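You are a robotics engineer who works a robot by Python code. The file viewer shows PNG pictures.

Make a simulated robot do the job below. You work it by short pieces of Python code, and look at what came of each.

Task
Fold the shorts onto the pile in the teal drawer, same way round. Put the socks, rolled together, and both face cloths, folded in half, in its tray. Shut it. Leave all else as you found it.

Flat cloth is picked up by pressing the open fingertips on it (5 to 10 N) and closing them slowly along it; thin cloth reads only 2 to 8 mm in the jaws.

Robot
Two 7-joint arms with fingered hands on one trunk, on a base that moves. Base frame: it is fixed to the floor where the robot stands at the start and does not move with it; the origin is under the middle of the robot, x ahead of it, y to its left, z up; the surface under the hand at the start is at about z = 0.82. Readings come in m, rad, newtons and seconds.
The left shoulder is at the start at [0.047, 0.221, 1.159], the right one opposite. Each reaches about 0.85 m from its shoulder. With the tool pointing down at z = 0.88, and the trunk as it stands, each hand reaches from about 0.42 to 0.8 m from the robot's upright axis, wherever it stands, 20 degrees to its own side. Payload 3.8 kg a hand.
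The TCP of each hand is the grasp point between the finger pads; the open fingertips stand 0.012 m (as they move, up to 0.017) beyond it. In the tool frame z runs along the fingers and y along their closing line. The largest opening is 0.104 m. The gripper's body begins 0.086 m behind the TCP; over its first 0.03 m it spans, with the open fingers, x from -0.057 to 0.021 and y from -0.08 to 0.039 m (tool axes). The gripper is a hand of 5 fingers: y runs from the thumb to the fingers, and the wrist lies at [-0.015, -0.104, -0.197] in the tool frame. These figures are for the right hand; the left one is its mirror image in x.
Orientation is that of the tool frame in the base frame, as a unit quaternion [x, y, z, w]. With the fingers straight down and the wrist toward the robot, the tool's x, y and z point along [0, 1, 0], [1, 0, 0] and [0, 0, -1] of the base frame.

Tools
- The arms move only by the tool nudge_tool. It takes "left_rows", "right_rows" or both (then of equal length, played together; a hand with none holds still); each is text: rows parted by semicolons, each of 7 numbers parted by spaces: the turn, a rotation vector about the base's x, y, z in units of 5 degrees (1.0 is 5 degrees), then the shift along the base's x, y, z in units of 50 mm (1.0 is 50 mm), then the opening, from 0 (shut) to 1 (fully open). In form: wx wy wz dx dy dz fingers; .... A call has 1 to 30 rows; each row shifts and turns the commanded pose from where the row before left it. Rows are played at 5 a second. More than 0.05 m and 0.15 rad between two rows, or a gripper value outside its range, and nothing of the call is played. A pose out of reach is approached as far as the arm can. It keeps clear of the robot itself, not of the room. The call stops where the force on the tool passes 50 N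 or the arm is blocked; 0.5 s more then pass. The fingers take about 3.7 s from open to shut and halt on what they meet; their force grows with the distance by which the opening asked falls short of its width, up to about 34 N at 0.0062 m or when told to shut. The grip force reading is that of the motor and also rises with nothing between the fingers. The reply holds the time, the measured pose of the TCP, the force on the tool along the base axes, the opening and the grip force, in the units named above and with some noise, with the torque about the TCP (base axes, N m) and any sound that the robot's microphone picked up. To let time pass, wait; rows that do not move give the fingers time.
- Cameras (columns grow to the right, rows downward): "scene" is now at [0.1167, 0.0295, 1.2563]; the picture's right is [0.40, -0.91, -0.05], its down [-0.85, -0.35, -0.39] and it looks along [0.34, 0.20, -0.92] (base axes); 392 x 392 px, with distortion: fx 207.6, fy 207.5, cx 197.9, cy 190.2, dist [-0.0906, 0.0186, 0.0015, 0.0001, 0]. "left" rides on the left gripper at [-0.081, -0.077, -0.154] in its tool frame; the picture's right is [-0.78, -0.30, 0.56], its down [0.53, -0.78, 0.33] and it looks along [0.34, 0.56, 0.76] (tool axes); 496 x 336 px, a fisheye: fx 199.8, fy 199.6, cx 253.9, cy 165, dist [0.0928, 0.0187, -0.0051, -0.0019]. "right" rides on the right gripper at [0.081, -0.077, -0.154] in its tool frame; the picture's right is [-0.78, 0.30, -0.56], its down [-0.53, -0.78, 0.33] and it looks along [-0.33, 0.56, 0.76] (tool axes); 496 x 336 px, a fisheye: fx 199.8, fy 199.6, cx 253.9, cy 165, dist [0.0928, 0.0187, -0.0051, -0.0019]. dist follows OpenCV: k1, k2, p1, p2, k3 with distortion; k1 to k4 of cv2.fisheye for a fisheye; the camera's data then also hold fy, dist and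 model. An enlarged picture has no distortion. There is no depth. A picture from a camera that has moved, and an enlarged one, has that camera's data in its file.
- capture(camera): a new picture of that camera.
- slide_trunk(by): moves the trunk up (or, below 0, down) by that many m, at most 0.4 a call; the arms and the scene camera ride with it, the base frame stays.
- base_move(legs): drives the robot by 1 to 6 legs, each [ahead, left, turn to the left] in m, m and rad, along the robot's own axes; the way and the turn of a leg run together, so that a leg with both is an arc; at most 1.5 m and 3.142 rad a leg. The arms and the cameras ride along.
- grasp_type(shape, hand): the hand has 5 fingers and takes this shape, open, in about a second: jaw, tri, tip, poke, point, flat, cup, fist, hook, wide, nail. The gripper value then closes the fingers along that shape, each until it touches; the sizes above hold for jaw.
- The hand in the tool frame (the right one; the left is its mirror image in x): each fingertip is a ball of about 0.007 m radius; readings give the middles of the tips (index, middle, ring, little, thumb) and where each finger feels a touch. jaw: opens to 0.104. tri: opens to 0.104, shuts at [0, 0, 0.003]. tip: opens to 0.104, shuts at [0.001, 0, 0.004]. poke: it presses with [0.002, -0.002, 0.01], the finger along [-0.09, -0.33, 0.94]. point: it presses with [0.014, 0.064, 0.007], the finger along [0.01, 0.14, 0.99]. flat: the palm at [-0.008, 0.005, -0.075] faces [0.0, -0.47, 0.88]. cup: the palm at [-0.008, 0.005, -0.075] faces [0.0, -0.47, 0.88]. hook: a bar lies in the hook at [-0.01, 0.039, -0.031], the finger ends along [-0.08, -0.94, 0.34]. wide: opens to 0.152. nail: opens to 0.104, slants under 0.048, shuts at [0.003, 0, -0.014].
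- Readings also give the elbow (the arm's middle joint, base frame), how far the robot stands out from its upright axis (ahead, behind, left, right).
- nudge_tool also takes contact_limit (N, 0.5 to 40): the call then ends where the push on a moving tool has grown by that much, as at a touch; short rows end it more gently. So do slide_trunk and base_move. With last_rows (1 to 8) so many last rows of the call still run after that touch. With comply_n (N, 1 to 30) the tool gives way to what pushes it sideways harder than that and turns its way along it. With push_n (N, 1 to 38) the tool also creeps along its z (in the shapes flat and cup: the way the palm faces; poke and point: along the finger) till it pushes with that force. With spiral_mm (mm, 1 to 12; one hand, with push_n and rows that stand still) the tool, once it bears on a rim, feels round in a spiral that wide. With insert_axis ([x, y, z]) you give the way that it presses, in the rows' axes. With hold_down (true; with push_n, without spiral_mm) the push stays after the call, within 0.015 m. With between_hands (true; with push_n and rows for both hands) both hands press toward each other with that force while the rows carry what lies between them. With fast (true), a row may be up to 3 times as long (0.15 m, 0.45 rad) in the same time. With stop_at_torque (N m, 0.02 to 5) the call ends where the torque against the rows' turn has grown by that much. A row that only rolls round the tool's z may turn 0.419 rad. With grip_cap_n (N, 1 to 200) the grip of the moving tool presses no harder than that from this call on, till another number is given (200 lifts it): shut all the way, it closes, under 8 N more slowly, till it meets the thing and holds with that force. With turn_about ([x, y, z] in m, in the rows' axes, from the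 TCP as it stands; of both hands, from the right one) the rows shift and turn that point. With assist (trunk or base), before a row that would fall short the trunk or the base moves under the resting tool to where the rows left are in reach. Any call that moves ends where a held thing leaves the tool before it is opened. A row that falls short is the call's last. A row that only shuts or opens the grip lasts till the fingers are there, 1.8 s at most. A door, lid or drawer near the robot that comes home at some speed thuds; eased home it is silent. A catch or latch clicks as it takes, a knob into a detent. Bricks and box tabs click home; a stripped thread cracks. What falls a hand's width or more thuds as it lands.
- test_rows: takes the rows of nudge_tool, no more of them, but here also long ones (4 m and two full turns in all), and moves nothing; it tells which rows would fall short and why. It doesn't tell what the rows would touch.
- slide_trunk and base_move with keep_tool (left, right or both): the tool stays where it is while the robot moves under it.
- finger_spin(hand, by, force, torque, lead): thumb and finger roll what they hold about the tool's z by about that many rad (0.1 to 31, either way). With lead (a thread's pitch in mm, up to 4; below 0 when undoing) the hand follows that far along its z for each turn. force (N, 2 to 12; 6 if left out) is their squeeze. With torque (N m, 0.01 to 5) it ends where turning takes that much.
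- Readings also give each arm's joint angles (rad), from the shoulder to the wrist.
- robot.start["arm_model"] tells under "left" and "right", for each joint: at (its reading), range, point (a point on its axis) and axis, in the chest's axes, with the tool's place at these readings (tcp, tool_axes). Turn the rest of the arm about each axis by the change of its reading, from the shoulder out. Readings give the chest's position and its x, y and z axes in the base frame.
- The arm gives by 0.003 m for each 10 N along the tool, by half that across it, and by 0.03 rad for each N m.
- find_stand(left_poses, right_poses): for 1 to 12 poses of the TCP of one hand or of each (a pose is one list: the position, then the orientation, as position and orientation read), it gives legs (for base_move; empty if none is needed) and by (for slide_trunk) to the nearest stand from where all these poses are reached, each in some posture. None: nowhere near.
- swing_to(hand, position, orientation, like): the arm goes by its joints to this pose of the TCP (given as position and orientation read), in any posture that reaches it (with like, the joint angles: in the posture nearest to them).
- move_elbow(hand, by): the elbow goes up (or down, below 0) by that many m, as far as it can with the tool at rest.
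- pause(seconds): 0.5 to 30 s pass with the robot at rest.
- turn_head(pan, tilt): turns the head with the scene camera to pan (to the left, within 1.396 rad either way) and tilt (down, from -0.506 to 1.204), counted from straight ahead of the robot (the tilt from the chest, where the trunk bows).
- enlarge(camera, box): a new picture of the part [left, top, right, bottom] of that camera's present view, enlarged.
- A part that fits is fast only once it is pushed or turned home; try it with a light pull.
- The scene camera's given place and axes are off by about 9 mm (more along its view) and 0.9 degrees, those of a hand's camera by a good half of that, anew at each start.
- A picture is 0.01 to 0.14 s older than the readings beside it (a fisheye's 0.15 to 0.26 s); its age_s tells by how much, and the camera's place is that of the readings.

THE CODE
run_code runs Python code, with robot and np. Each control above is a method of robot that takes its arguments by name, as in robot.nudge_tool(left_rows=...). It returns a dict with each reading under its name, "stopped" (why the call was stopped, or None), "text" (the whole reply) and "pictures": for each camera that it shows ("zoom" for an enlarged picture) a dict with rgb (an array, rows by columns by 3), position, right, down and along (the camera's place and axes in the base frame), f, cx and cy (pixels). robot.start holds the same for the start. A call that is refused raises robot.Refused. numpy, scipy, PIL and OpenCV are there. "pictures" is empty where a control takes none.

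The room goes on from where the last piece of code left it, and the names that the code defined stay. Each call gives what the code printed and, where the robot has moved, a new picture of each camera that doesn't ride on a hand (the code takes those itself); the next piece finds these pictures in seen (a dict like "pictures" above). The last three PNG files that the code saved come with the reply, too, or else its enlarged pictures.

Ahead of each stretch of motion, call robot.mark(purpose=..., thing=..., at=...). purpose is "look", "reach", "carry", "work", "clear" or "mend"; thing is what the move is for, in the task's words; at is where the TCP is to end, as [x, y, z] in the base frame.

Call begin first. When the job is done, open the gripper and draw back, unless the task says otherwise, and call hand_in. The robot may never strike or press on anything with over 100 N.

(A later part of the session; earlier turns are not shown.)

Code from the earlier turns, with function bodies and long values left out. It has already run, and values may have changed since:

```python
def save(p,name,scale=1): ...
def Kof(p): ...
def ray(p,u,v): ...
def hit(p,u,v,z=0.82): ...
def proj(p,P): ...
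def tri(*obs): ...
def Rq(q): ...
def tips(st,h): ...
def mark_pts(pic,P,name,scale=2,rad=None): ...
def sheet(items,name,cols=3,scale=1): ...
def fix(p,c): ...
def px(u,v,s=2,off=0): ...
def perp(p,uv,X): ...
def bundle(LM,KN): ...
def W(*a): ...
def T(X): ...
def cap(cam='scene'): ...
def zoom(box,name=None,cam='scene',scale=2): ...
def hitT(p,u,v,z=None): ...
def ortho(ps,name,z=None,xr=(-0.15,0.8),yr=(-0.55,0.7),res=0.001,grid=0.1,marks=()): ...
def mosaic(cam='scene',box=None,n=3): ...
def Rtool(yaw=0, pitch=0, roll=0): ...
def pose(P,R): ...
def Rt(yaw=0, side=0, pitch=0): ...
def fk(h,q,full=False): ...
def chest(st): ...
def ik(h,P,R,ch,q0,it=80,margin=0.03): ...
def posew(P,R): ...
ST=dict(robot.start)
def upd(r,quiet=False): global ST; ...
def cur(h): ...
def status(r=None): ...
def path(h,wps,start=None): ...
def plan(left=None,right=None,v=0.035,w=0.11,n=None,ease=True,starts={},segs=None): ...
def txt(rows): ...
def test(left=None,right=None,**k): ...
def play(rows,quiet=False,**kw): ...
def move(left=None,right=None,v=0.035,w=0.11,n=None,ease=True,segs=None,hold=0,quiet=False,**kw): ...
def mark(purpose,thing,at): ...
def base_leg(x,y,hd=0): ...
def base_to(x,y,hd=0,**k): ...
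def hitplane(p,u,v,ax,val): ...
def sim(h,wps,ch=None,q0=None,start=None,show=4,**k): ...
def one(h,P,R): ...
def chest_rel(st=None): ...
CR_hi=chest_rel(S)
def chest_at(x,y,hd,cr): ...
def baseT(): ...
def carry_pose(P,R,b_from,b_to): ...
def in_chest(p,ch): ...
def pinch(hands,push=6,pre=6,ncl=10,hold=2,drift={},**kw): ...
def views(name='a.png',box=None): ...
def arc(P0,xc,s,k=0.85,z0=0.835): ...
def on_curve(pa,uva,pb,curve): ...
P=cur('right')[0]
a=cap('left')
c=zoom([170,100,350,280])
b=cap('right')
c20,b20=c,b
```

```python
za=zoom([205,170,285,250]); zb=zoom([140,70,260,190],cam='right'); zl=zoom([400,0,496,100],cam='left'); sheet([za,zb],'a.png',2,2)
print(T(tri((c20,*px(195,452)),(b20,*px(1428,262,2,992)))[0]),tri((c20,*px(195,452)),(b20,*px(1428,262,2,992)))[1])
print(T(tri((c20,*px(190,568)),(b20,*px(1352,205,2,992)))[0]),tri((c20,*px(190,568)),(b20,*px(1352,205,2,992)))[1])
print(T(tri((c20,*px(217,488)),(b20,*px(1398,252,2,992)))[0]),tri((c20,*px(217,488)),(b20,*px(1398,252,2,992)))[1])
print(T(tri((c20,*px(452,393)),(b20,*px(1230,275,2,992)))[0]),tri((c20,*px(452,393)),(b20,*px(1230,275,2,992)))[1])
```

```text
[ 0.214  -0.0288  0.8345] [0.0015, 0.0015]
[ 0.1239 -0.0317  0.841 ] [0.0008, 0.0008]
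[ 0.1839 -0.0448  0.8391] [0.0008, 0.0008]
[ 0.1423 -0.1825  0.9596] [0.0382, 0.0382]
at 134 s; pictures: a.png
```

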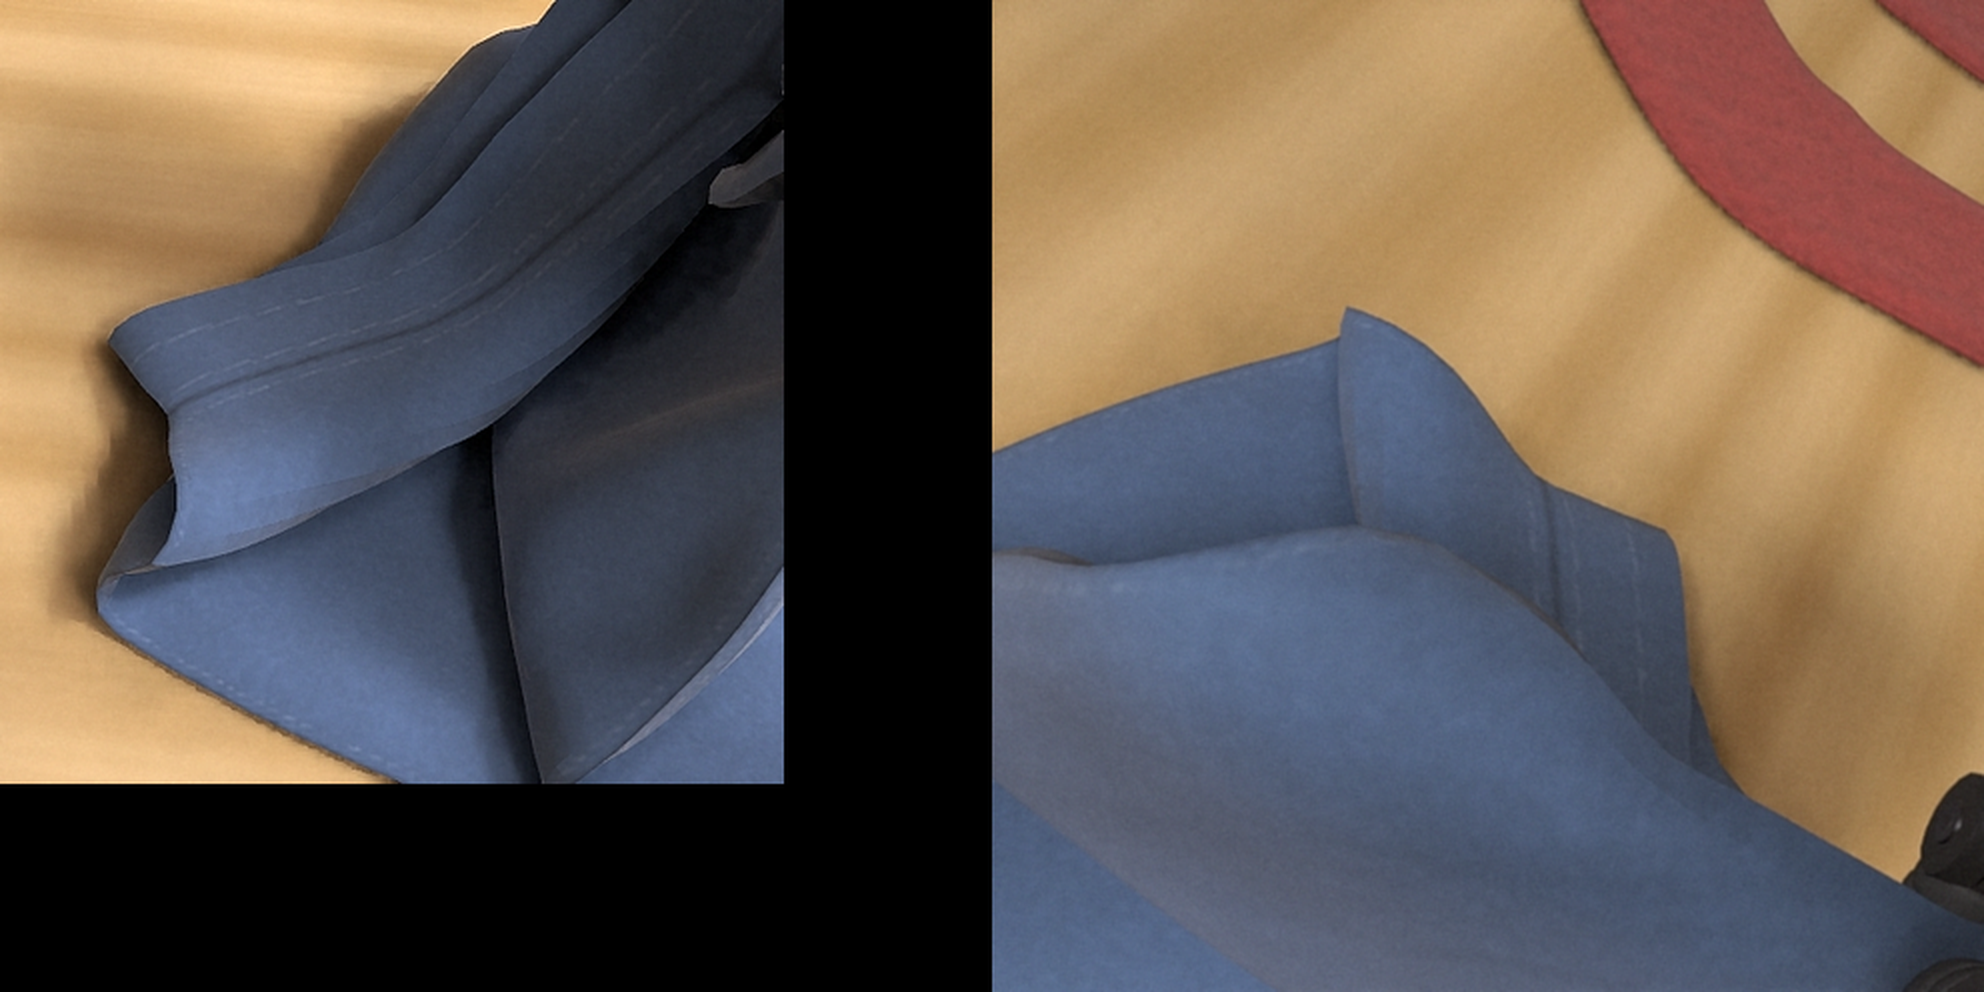

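```python
Rk=Rt(-88,0,35); K=np.array([0.205,-0.048,0.8405])
wl=[([0.195,0.10,0.875],Rt(-65,0,25),0.38),(K+[0,0.055,0.002],Rk,0.32)]
t=test(left=wl+[(K,)]); q,_=sim('left',wl+[(K,)])
```

```text
19 rows: every row is in reach
left fingertips at the last pose, as now bent (base frame): [[0.536, 0.12, 0.855], [0.553, 0.123, 0.855], [0.57, 0.127, 0.859], [0.583, 0.135, 0.869], [0.535, 0.171, 0.821]]
0 [0.1623 0.3589 0.93  ] e 0.000 [ 0.28  1.06  0.01  2.03  1.   -1.31  0.27] elb [-0.25  0.43  1.02]
4 [0.1728 0.2815 0.9183] e 0.000 [ 0.27  0.97 -0.05  2.06  1.13 -1.15 -0.  ] elb [-0.25  0.42  1.  ]
8 [0.1839 0.1933 0.8994] e 0.000 [ 0.34  0.83 -0.2   1.99  1.32 -1.06 -0.41] elb [-0.22  0.39  0.97]
12 [0.1944 0.1056 0.8765] e 0.000 [ 0.47  0.63 -0.37  1.81  1.51 -1.1  -0.87] elb [-0.18  0.35  0.94]
16 [0.2047 0.0203 0.8442] e 0.000 [ 0.64  0.36 -0.51  1.39  1.72 -1.3  -1.32] elb [-0.12  0.29  0.93]
19 [ 0.205  -0.048   0.8405] e 0.000 [ 0.68  0.24 -0.58  1.33  1.67 -1.25 -1.32] elb [-0.1   0.25  0.93]
at 134 s; pictures: scene
```

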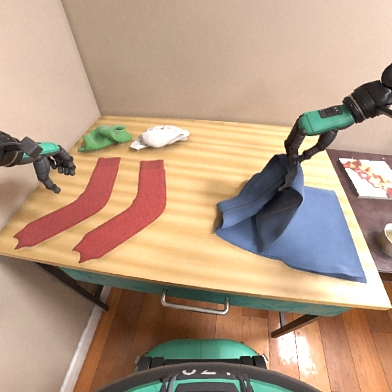

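```python
mark('reach','shorts waistband',K)
r=move(left=wl,v=0.038,w=0.13)
a=zoom([200,110,360,270],cam='left'); c=zoom([185,160,275,250]); sheet([a,c],'a.png',2,2); za,zc=a,c
```

```text
t=137.5 stopped: None | base T [-0.2776 -0.0498] hd 8.4
   left [0.2057 0.0072 0.8441] F [0.1 0.7 2.7] w 0.0336 g 0.1 q [ 0.67  0.32 -0.51  1.34  1.73 -1.34 -1.36] elb [-0.11  0.28  0.93]
   right [ 0.2535 -0.2099  0.9754] F [ 0.1  0.2 -0.9] w 0.0022 g 34.7 q [ 1.56  1.14 -1.39  1.61  2.13 -1.22 -1.04] elb [-0.02 -0.49  1.14]
   > left_touch: [-, -, -, -, [-0.0043, -0.0266, 0.0117]]
   > left joints allow a turn about the tool's z of: [1.92, -3.84]
   > stops so far: 2
at 137 s; pictures: scene, a.png
```

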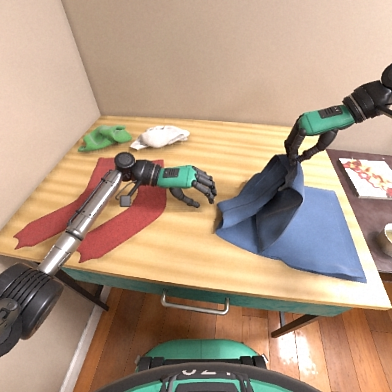

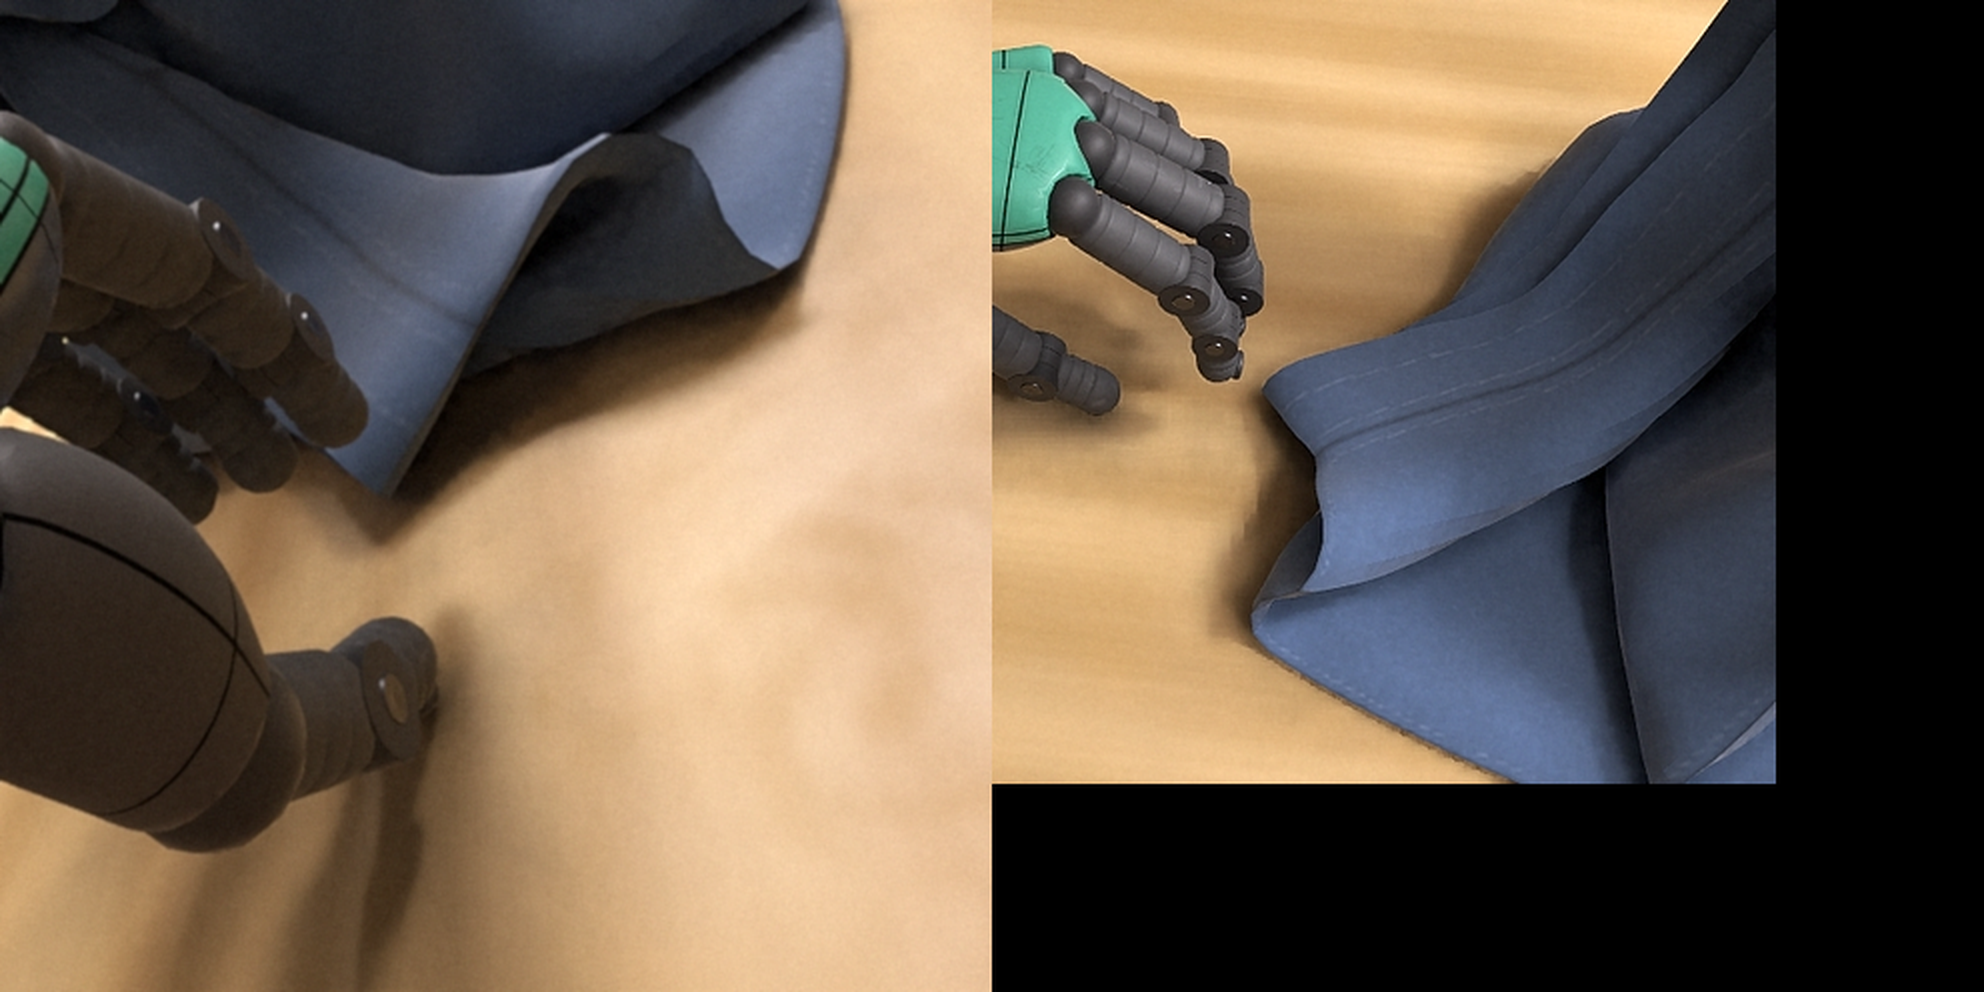

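```python
X,e=tri((za,*px(388,495)),(zc,*px(1263,386,2,992))); print(T(X),e)
X,e=tri((za,*px(478,332)),(zc,*px(1317,453,2,992))); print(T(X),e)
K=np.array([0.207,-0.058,0.845])
r=move(left=[(K+[0,0.03,0],Rk,0.32),(K,Rk,0.32)],v=0.015,quiet=True)
a=zoom([200,110,360,270],cam='left')
r=move(left=[(K+[0,0.004,-0.003],Rk,0.0)],n=7,ease=False,hold=2)
b=zoom([200,110,360,270],cam='left'); c=zoom([185,160,275,250]); sheet([a,b,c],'a.png',3,1.3)
```

```text
[ 0.2131 -0.0283  0.8276] [0.0052, 0.0052]
[ 0.1808 -0.0463  0.8399] [0.0045, 0.0045]
t=142.0 stopped: None | base T [-0.2776 -0.0499] hd 8.4
   left [ 0.2076 -0.0552  0.8398] F [-0.2  0.6  0.2] w 0.0014 g 33.9 q [ 0.68  0.21 -0.58  1.32  1.65 -1.25 -1.32] elb [-0.1   0.24  0.93]
   right [ 0.2536 -0.2101  0.9755] F [-0.1  0.4 -0.8] w 0.0022 g 33.9 q [ 1.56  1.14 -1.39  1.61  2.13 -1.22 -1.04] elb [-0.02 -0.49  1.14]
   > left joints allow a turn about the tool's z of: [1.92, -2.443]
   > stops so far: 2
at 142 s; pictures: scene, a.png
```

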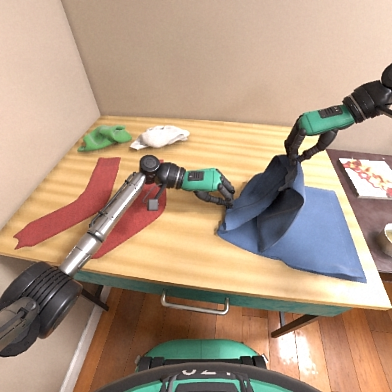

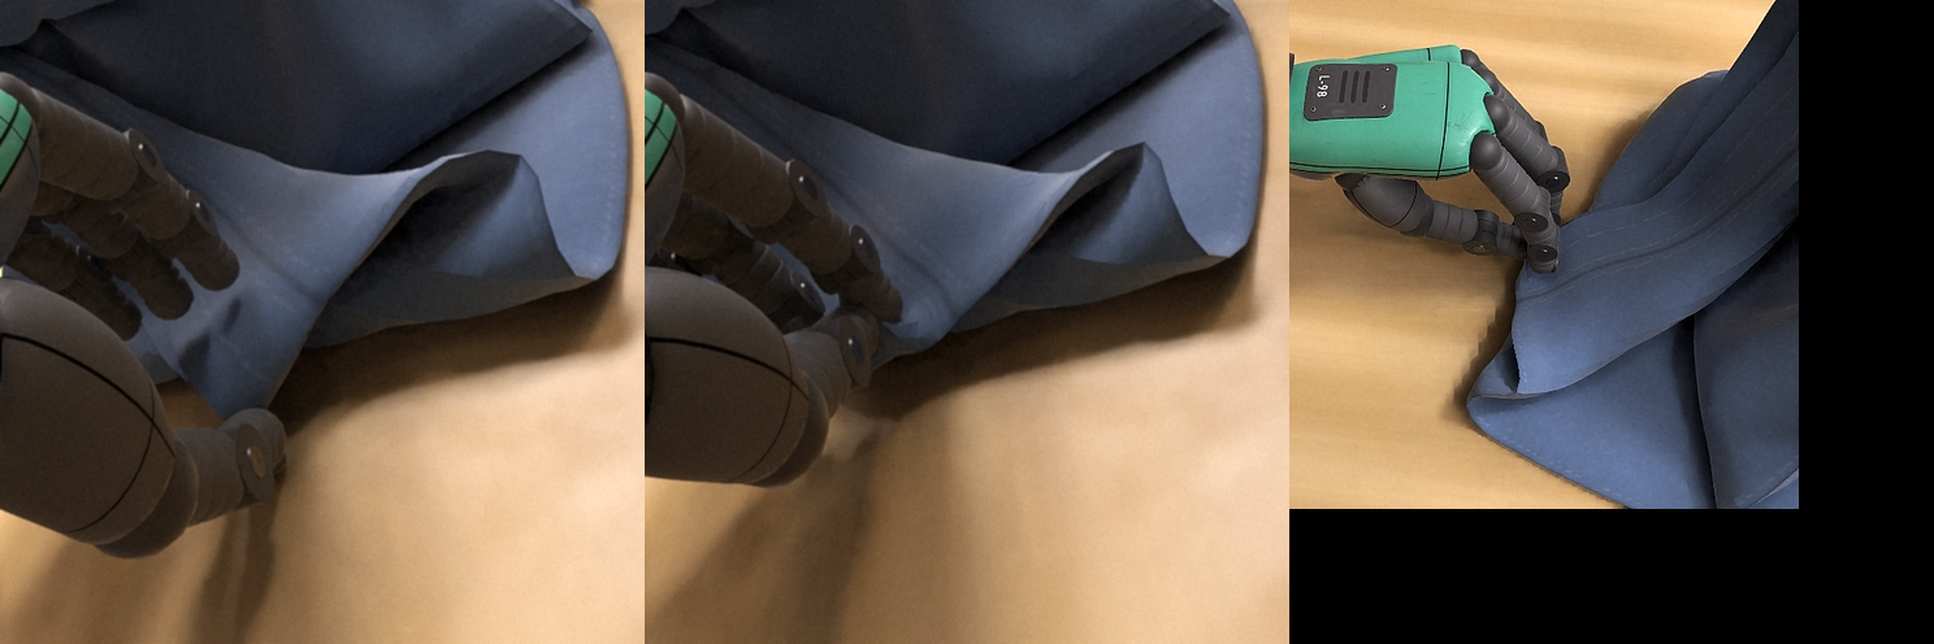

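```python
mark('work','shorts',[0.195,-0.06,0.875])
r=move(left=[([0.197,-0.06,0.875],Rt(-90,0,30))],v=0.012)
b=zoom([200,120,330,250],cam='left'); c=zoom([195,150,285,240]); sheet([b,c],'a.png',2,2)
```

```text
t=143.5 stopped: None | base T [-0.2776 -0.0499] hd 8.4
   left [ 0.1962 -0.06    0.8746] F [ 0.2  0.5 -0.2] w 0.0003 g 33.8 q [ 0.73  0.25 -0.62  1.45  1.58 -1.28 -1.14] elb [-0.09  0.25  0.94]
   right [ 0.2536 -0.2102  0.9754] F [ 0.   0.4 -1. ] w 0.0022 g 34.0 q [ 1.56  1.14 -1.39  1.61  2.13 -1.22 -1.04] elb [-0.02 -0.49  1.14]
   > left joints allow a turn about the tool's z of: [2.094, -2.618]
   > stops so far: 2
at 143 s; pictures: scene, a.png
```

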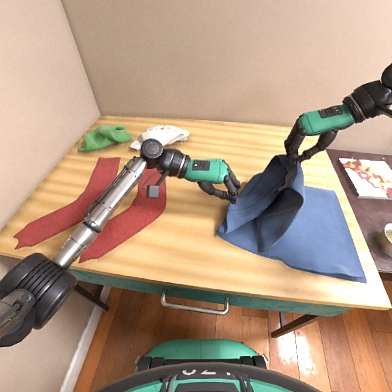

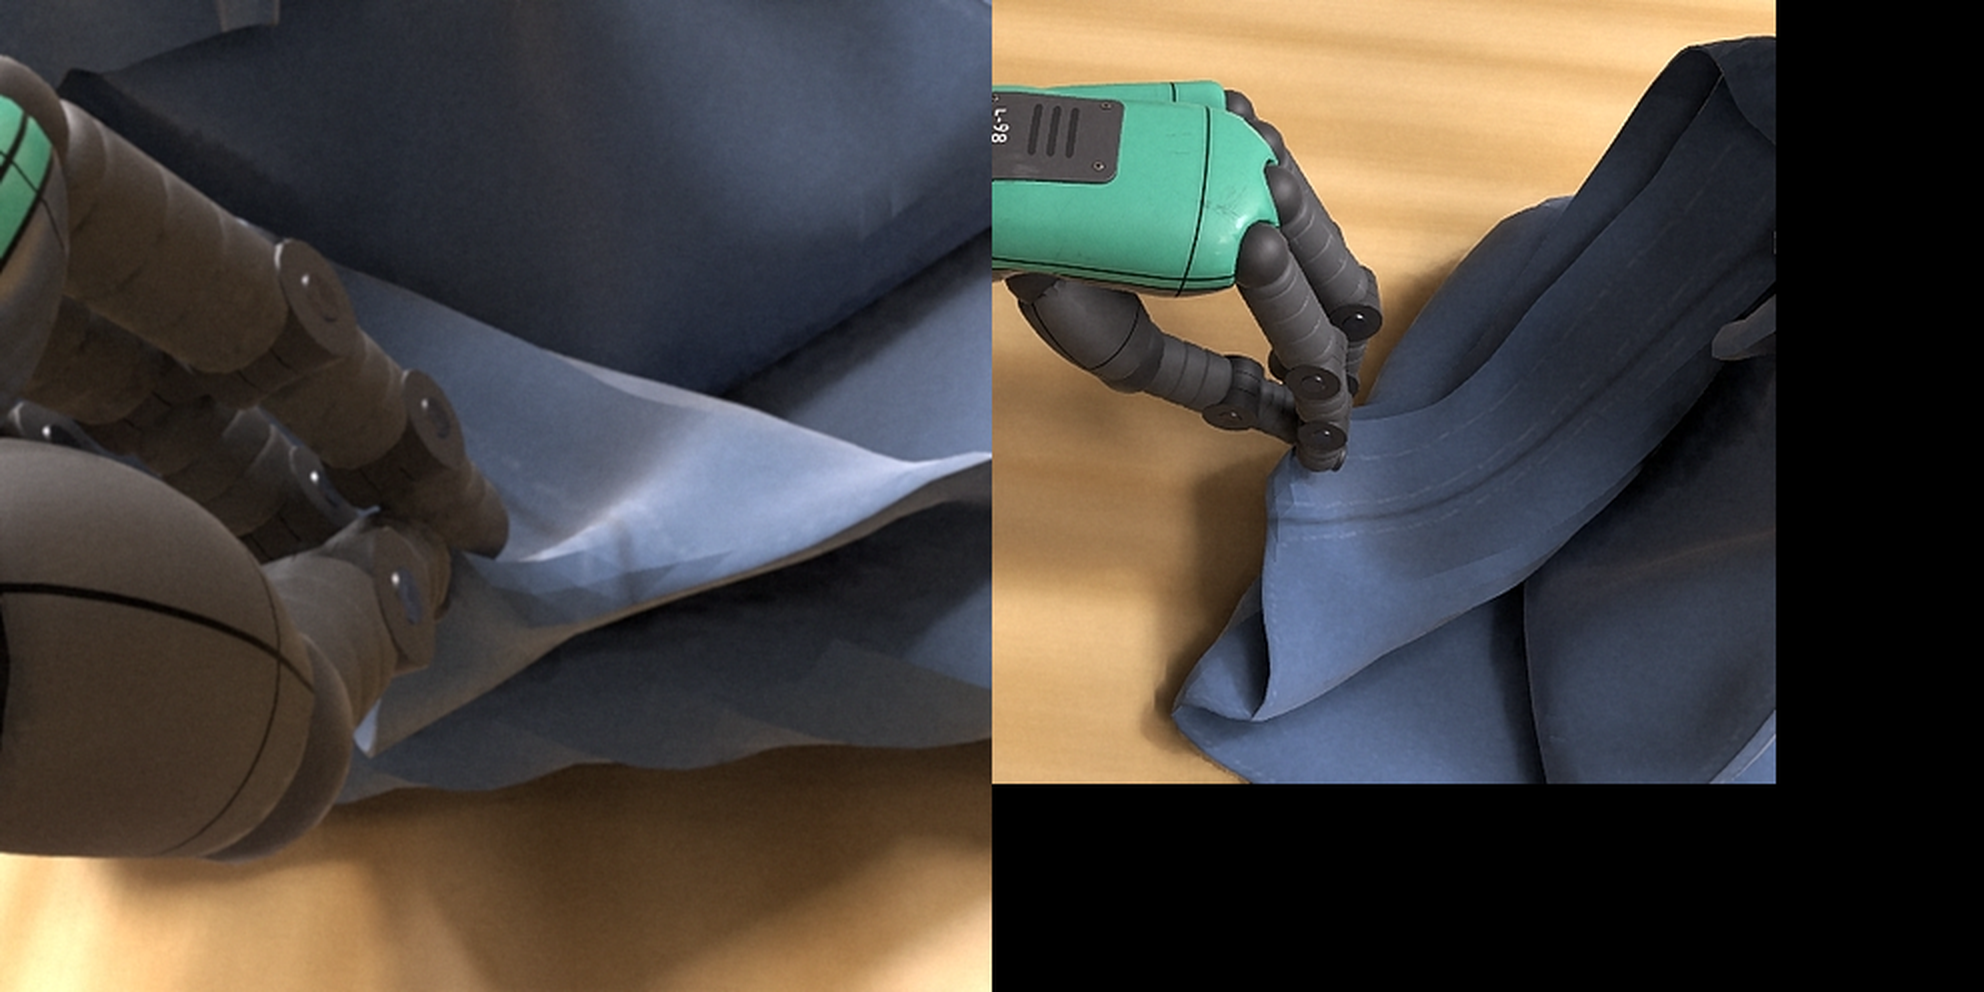

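```python
PR0=cur('right')[0]
wl=[([0.19,-0.075,0.94],Rt(-92,0,24)),([0.188,-0.125,0.975],Rt(-95,0,20)),([0.19,-0.19,0.965],Rt(-97,0,15))]
wr=[(PR0+[0,-0.005,-0.003],Rt(89,0,8)),([0.253,-0.245,0.945],Rt(89,0,15)),([0.252,-0.288,0.875],Rt(89,0,22))]
t=test(left=wl,right=wr,v=0.018); sim('left',wl+[([0.185,-0.29,0.92],Rt(-100,0,10)),([0.185,-0.35,0.86],Rt(-100,0,10))]); sim('right',wr)
```

```text
14 rows: every row is in reach
left fingertips at the last pose, as now bent (base frame): [[0.532, -0.005, 0.964], [0.551, 0.002, 0.965], [0.568, 0.003, 0.966], [0.582, 0.005, 0.978], [0.541, 0.0, 0.97]]
right fingertips at the last pose, as now bent (base frame): [[0.603, -0.071, 0.876], [0.623, -0.074, 0.875], [0.639, -0.079, 0.877], [0.654, -0.081, 0.888], [0.61, -0.084, 0.877]]
0 [ 0.1962 -0.06    0.8746] e 0.000 [ 0.73  0.24 -0.62  1.45  1.58 -1.28 -1.15] elb [-0.09  0.25  0.94]
4 [ 0.1881 -0.1136  0.9728] e 0.000 [ 1.    0.13 -0.73  1.49  1.49 -1.39 -0.84] elb [-0.03  0.23  0.99]
8 [ 0.1875 -0.2423  0.9467] e 0.000 [ 1.17 -0.22 -0.91  1.09  1.36 -1.31 -0.86] elb [-0.    0.12  1.03]
11 [ 0.185  -0.3236  0.8915] e 0.020 [ 1.53 -0.37 -1.67  0.72  2.17 -0.87 -1.03] elb [0.01 0.08 1.11]
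12 [ 0.185  -0.3416  0.8709] e 0.041 [ 1.5  -0.37 -1.71  0.74  2.17 -0.8  -1.02] elb [0.01 0.08 1.1 ]
13 [ 0.185 -0.35   0.86 ] e 0.047 [ 1.49 -0.37 -1.74  0.76  2.17 -0.77 -1.02] elb [0.01 0.08 1.1 ]
0 [ 0.2536 -0.2102  0.9754] e 0.000 [ 1.56  1.14 -1.39  1.61  2.13 -1.22 -1.05] elb [-0.02 -0.49  1.14]
4 [ 0.2524 -0.2719  0.9075] e 0.000 [ 1.31  1.24 -1.36  1.43  2.47 -1.19 -1.52] elb [-0.05 -0.51  1.12]
6 [ 0.252 -0.288  0.875] e 0.000 [ 1.23  1.22 -1.36  1.33  2.55 -1.21 -1.67] elb [-0.05 -0.51  1.11]
at 143 s; pictures: scene
```

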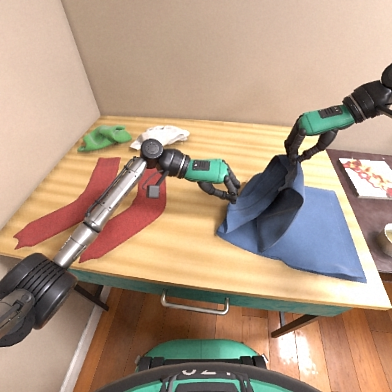

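```python
mark('work','shorts',wl[1][0])
r=move(left=wl[:2],right=wr[:2],v=0.018)
c=zoom([190,90,370,270]); b=cap('left'); sheet([c,b],'a.png',2,2); save(cap('right'),'b.png',2)
```

```text
t=145.8 stopped: None | base T [-0.2776 -0.0498] hd 8.4
   left [ 0.1882 -0.1246  0.9749] F [ 0.2  0.2 -0.3] w 0.0003 g 33.7 q [ 1.06  0.14 -0.8   1.46  1.54 -1.35 -0.83] elb [-0.02  0.23  1.  ]
   right [ 0.2524 -0.2449  0.9452] F [-0.3  0.1 -0.6] w 0.0022 g 33.7 q [ 1.41  1.23 -1.35  1.54  2.34 -1.18 -1.32] elb [-0.04 -0.51  1.13]
   > left joints allow a turn about the tool's z of: [2.094, -3.665]
   > right joints allow a turn about the tool's z of: [3.84, -1.92]
   > stops so far: 2
at 146 s; pictures: scene, a.png, b.png
```

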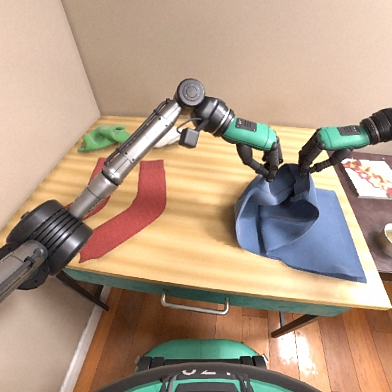

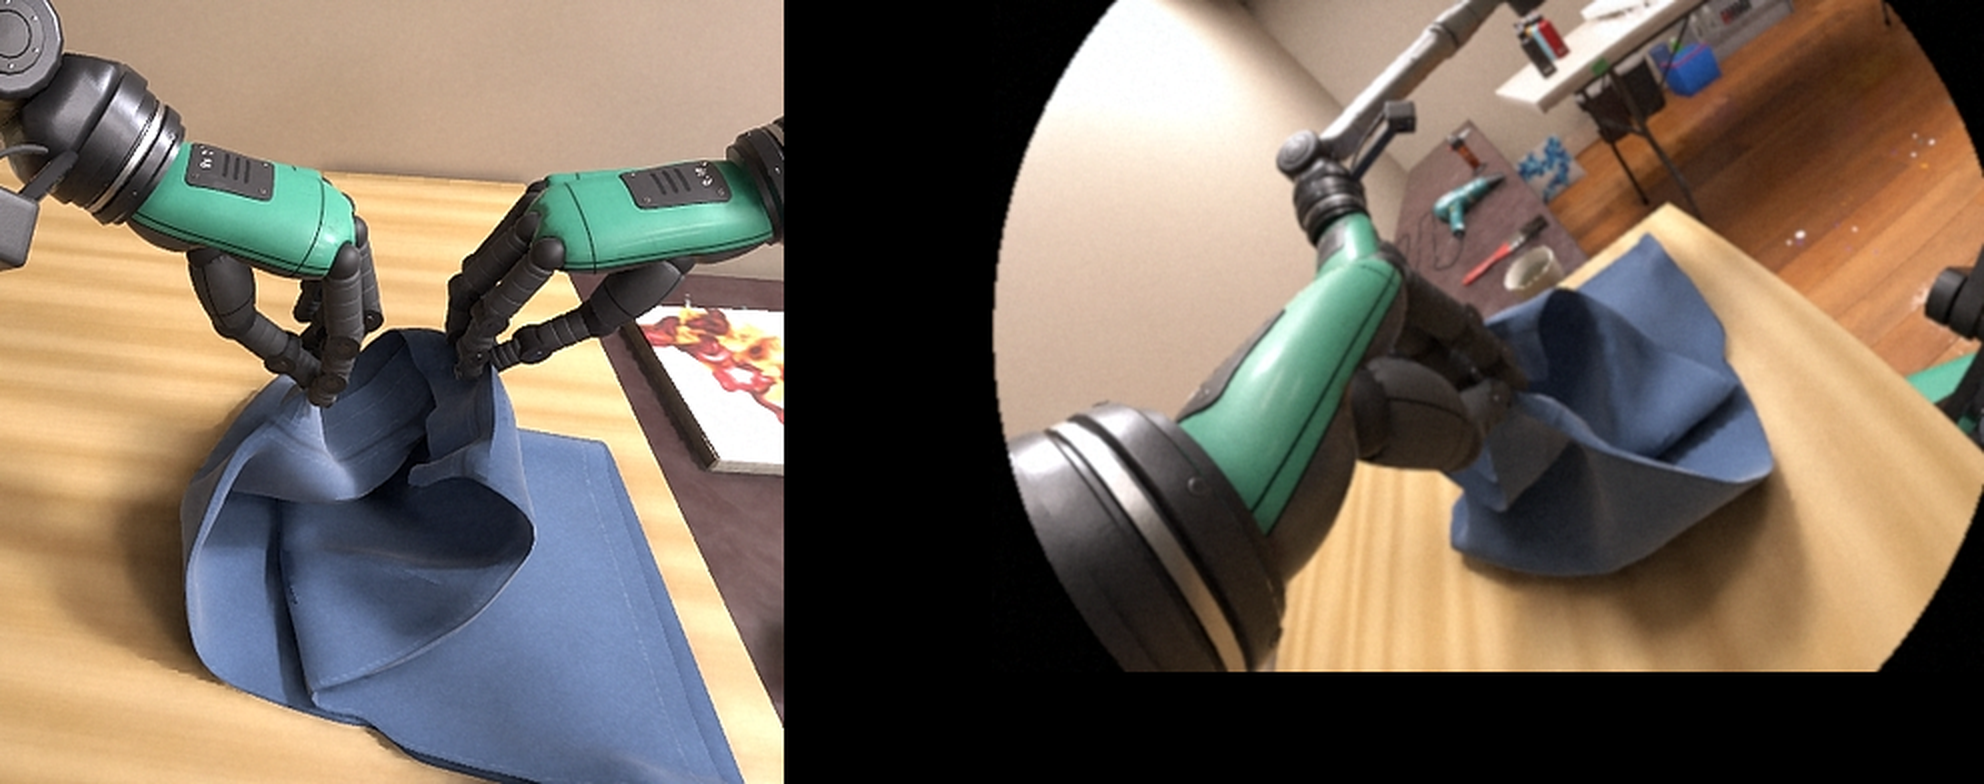

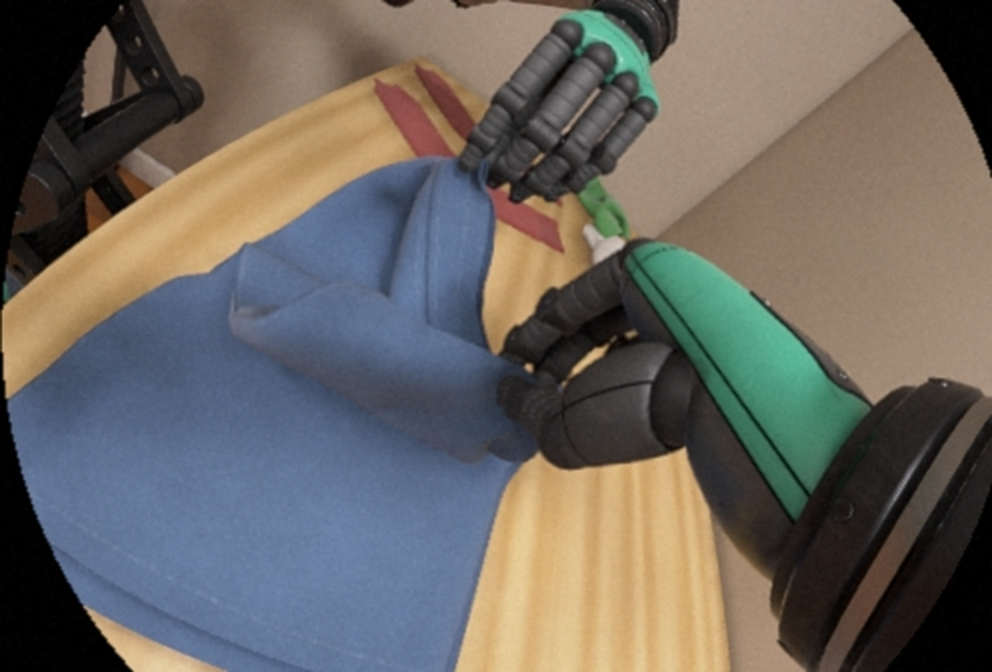

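```python
wl=[([0.2,-0.145,0.965],Rt(-96,0,20)),([0.21,-0.162,0.955],Rt(-97,0,20))]
wr=[([0.251,-0.278,0.905],Rt(89,0,15)),([0.25,-0.297,0.862],Rt(89,0,15))]
mark('work','shorts',wr[1][0])
r=move(left=wl,right=wr,v=0.016)
c=zoom([220,110,380,270]); b=cap('right'); sheet([c,b],'a.png',2,2)
```

```text
t=148.5 stopped: None | base T [-0.2776 -0.0499] hd 8.4
   left [ 0.2103 -0.1619  0.9559] F [-0.4  0.1 -0.1] w 0.0003 g 34.1 q [ 1.11  0.   -0.83  1.24  1.52 -1.32 -0.95] elb [-0.01  0.19  1.01]
   right [ 0.2501 -0.2973  0.8621] F [-0.1  0.5 -0.2] w 0.0022 g 33.4 q [ 1.23  1.22 -1.35  1.37  2.41 -1.19 -1.59] elb [-0.05 -0.51  1.11]
   > left joints allow a turn about the tool's z of: [0.873, -3.316]
   > right joints allow a turn about the tool's z of: [0.873, -1.745]
   > stops so far: 2
at 149 s; pictures: scene, a.png
```

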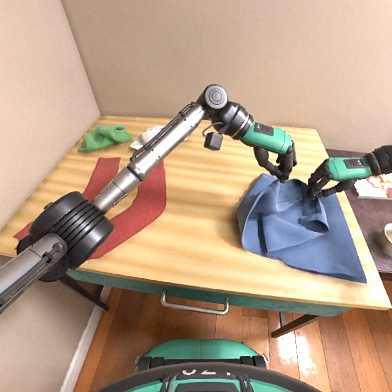

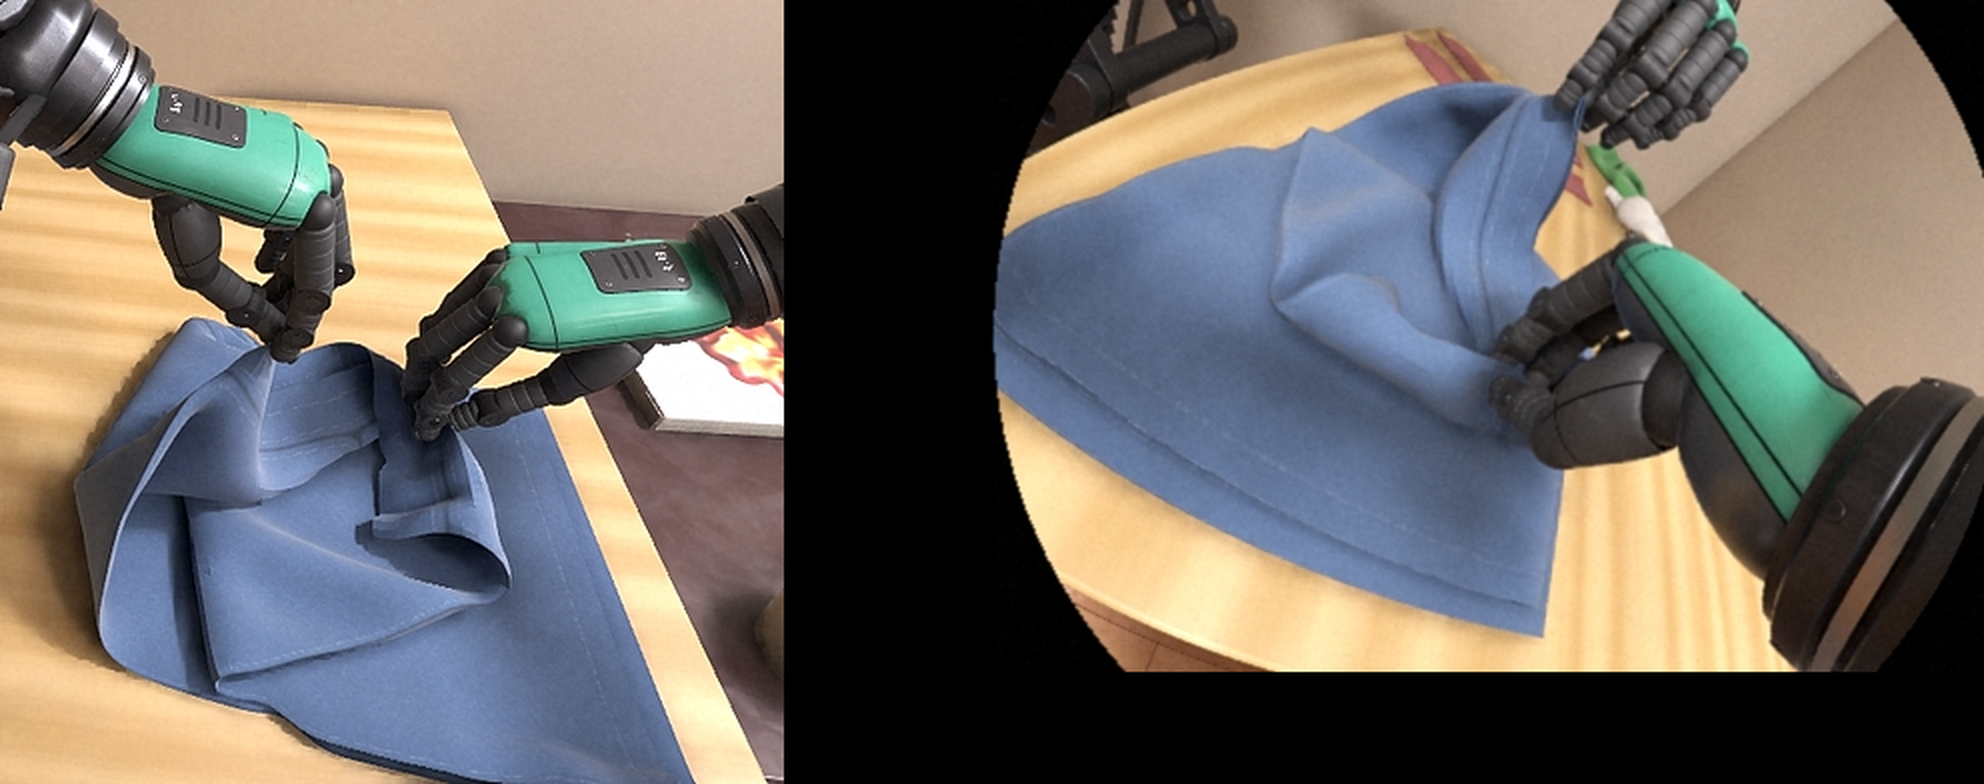

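```python
P=cur('right')[0]
mark('work','shorts waistband',[0.225,-0.39,0.845])
r=move(right=[(P+[0,-0.002,0.002],None,0.2),(P+[-0.008,0.004,0.035],None,0.2)],segs=[3,3])
c=zoom([250,140,370,260]); b=cap('right'); sheet([c,b],'a.png',2,2); ortho([c],'b.png',z=0.835,xr=(0.0,0.45),yr=(-0.45,0.0),res=0.0006)
```

```text
t=151.1 stopped: None | base T [-0.2776 -0.0499] hd 8.4
   left [ 0.2101 -0.1619  0.9561] F [-0.5  0.1  0. ] w 0.0003 g 33.5 q [ 1.11  0.   -0.83  1.24  1.52 -1.33 -0.94] elb [-0.01  0.19  1.01]
   right [ 0.2413 -0.2927  0.8965] F [-0.3  0.1 -0.3] w 0.0202 g 0.0 q [ 1.32  1.29 -1.39  1.47  2.42 -1.19 -1.52] elb [-0.06 -0.52  1.12]
   > right joints allow a turn about the tool's z of: [1.047, -1.92]
   > stops so far: 2
at 151 s; pictures: scene, a.png, b.png
```

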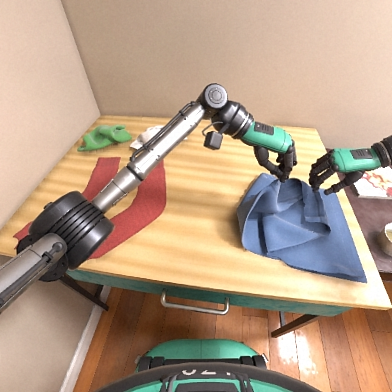

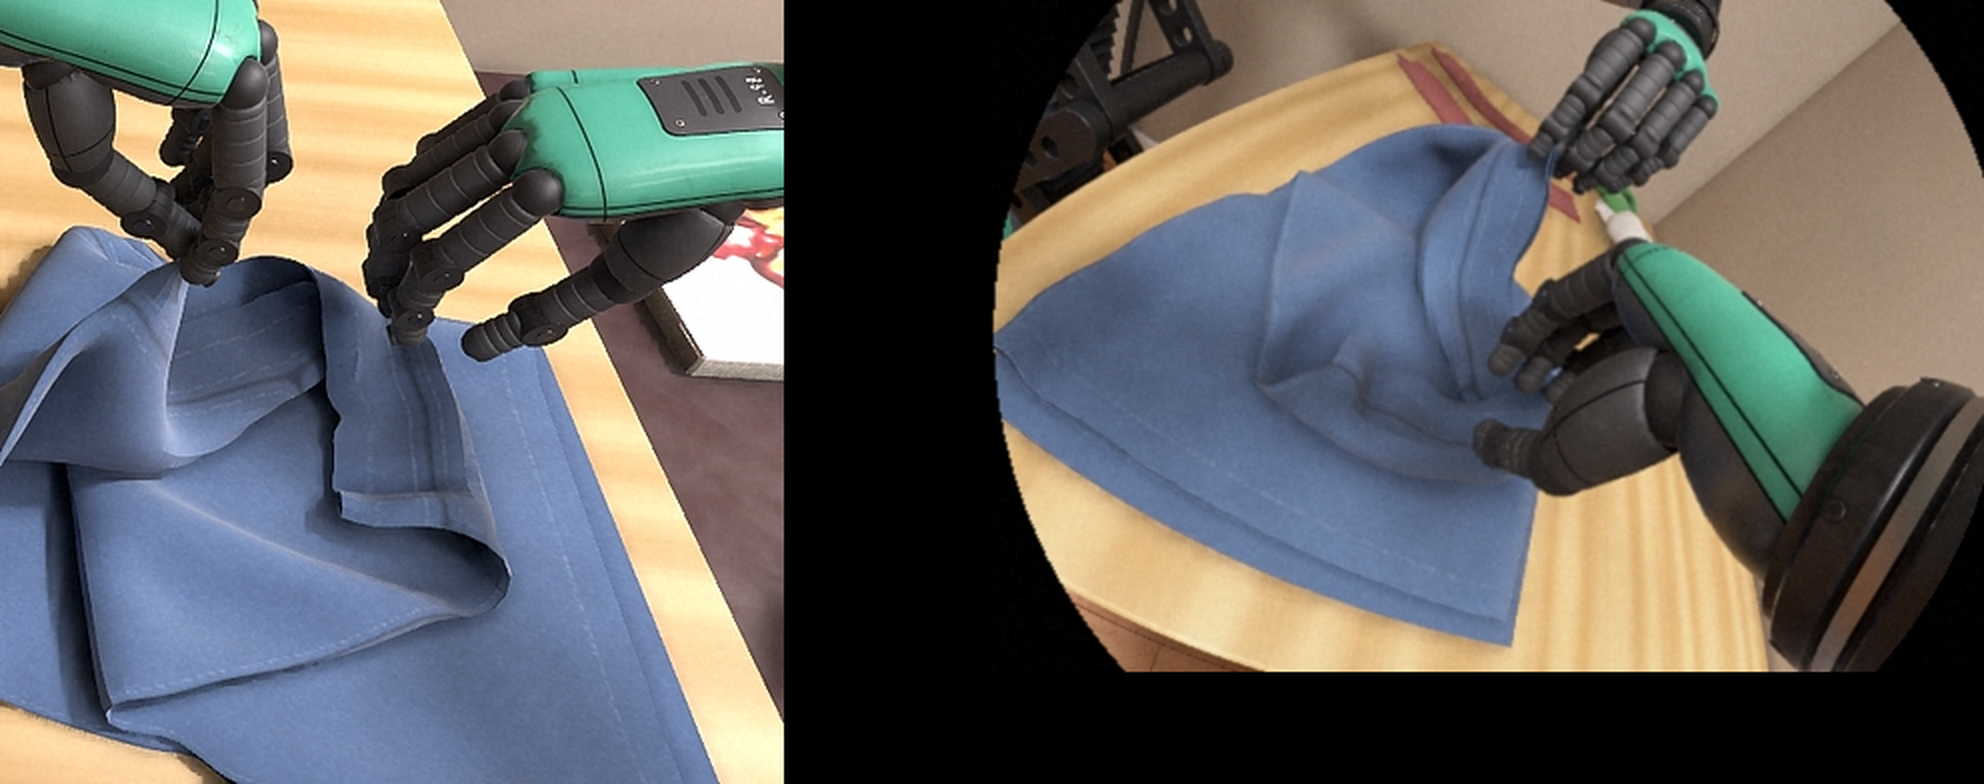

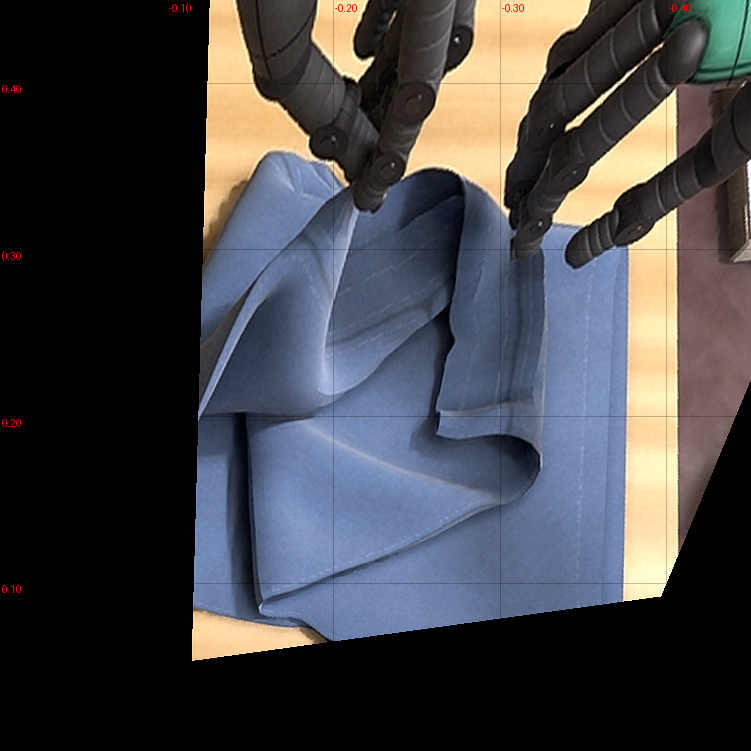

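```python
B3=(-0.275,-0.155,0)
ch3=chest_at(*B3,CR_hi)
for h,wp in(('left',[([0.24,-0.26,0.925],Rt(-100,0,18)),([0.19,-0.365,0.86],Rt(-105,0,5))]),('right',[([0.19,-0.232,0.85],Rt(89,0,10)),([0.205,-0.40,0.847],),([0.17,-0.52,0.92],Rt(60,0,0))])):
    P,R_=cur(h); q,e=ik(h,W(P),R_,ch3,ST[h+'_joint angles']); print(h,e); sim(h,wp,ch=ch3,q0=q,show=3)
r=base_to(*B3,keep_tool='both')
```

```text
left 0.0001377799189749703
0 [ 0.2101 -0.1619  0.9561] e 0.000 [ 0.94  0.43 -0.64  1.58  1.64 -1.41 -0.92] elb [-0.01  0.17  0.99]
3 [ 0.2379 -0.2347  0.935 ] e 0.000 [ 1.06  0.21 -0.75  1.3   1.56 -1.37 -1.  ] elb [0.02 0.1  1.  ]
6 [ 0.2281 -0.3131  0.8975] e 0.000 [ 1.14 -0.01 -0.89  1.07  1.45 -1.31 -1.02] elb [0.03 0.04 1.02]
9 [ 0.19  -0.365  0.86 ] e 0.000 [ 1.14 -0.15 -1.02  1.    1.35 -1.27 -0.96] elb [ 0.02 -0.    1.02]
right 1.9137160020558456e-05
0 [ 0.2413 -0.2927  0.8965] e 0.000 [ 1.39  0.93 -1.42  1.49  2.26 -1.05 -1.29] elb [-0.04 -0.59  1.1 ]
3 [ 0.1905 -0.2324  0.8507] e 0.000 [ 1.38  0.9  -1.55  1.71  2.06 -0.83 -1.07] elb [-0.03 -0.59  1.1 ]
6 [ 0.1989 -0.3119  0.8475] e 0.000 [ 1.35  1.03 -1.5   1.65  2.17 -0.96 -1.27] elb [-0.06 -0.61  1.1 ]
9 [ 0.2039 -0.4224  0.8497] e 0.000 [ 1.33  1.19 -1.47  1.54  2.25 -1.08 -1.42] elb [-0.1  -0.64  1.11]
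12 [ 0.1834 -0.4956  0.8941] e 0.000 [ 1.41  1.45 -1.46  1.71  2.13 -1.03 -1.12] elb [-0.16 -0.66  1.14]
14 [ 0.17 -0.52  0.92] e 0.000 [ 1.45  1.55 -1.44  1.79  2.06 -1.04 -0.97] elb [-0.19 -0.67  1.15]
t=154.2 stopped: None | base T [-0.2782 -0.1574] hd -0.3
   left [ 0.2099 -0.1594  0.9559] F [-0.2  0.   0.2] w 0.0003 g 34.1 q [ 0.94  0.43 -0.64  1.57  1.64 -1.41 -0.93] elb [-0.02  0.17  0.99]
   right [ 0.2418 -0.2901  0.897 ] F [-0.3  0.  -0.1] w 0.0202 g 0.0 q [ 1.38  0.91 -1.41  1.47  2.26 -1.06 -1.3 ] elb [-0.04 -0.59  1.1 ]
   > stops so far: 2
at 154 s; pictures: scene
```

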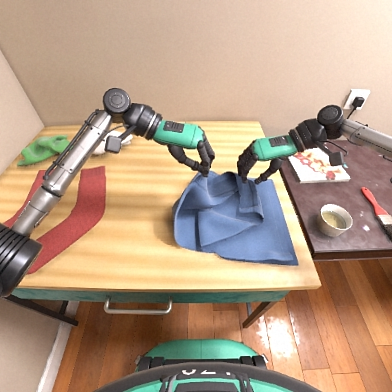

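```python
Rb=Rt(90,0,8)
r=move(right=[([0.205,-0.243,0.885],Rt(90,0,15),0.06),([0.19,-0.232,0.848],Rb,0.04)],v=0.02,quiet=True)
wl=[([0.22,-0.185,0.95],Rt(-98,0,20)),([0.24,-0.265,0.92],Rt(-100,0,18))]
wr=[([0.195,-0.30,0.847],),([0.203,-0.40,0.846],)]
r=move(left=wl,right=wr,v=0.016)
c=zoom([160,140,320,300]); b=cap('right'); sheet([c,b],'a.png',2,2); ortho([c],'b.png',z=0.835,xr=(0.0,0.45),yr=(-0.45,0.0),res=0.0006)
```

```text
t=159.4 stopped: None | base T [-0.2782 -0.1574] hd -0.3
   left [ 0.2395 -0.2653  0.9203] F [-0.7  0.5  0. ] w 0.0003 g 33.8 q [ 1.08  0.12 -0.78  1.19  1.53 -1.34 -1.04] elb [0.02 0.08 1.01]
   right [ 0.2027 -0.4007  0.8461] F [ 0.1  0.2 -0.3] w 0.0050 g 0.0 q [ 1.31  1.12 -1.44  1.51  2.22 -1.14 -1.45] elb [-0.09 -0.63  1.11]
   > left joints allow a turn about the tool's z of: [0.698, -2.618]
   > right joints allow a turn about the tool's z of: [0.873, -1.92]
   > stops so far: 2
at 159 s; pictures: scene, a.png, b.png
```

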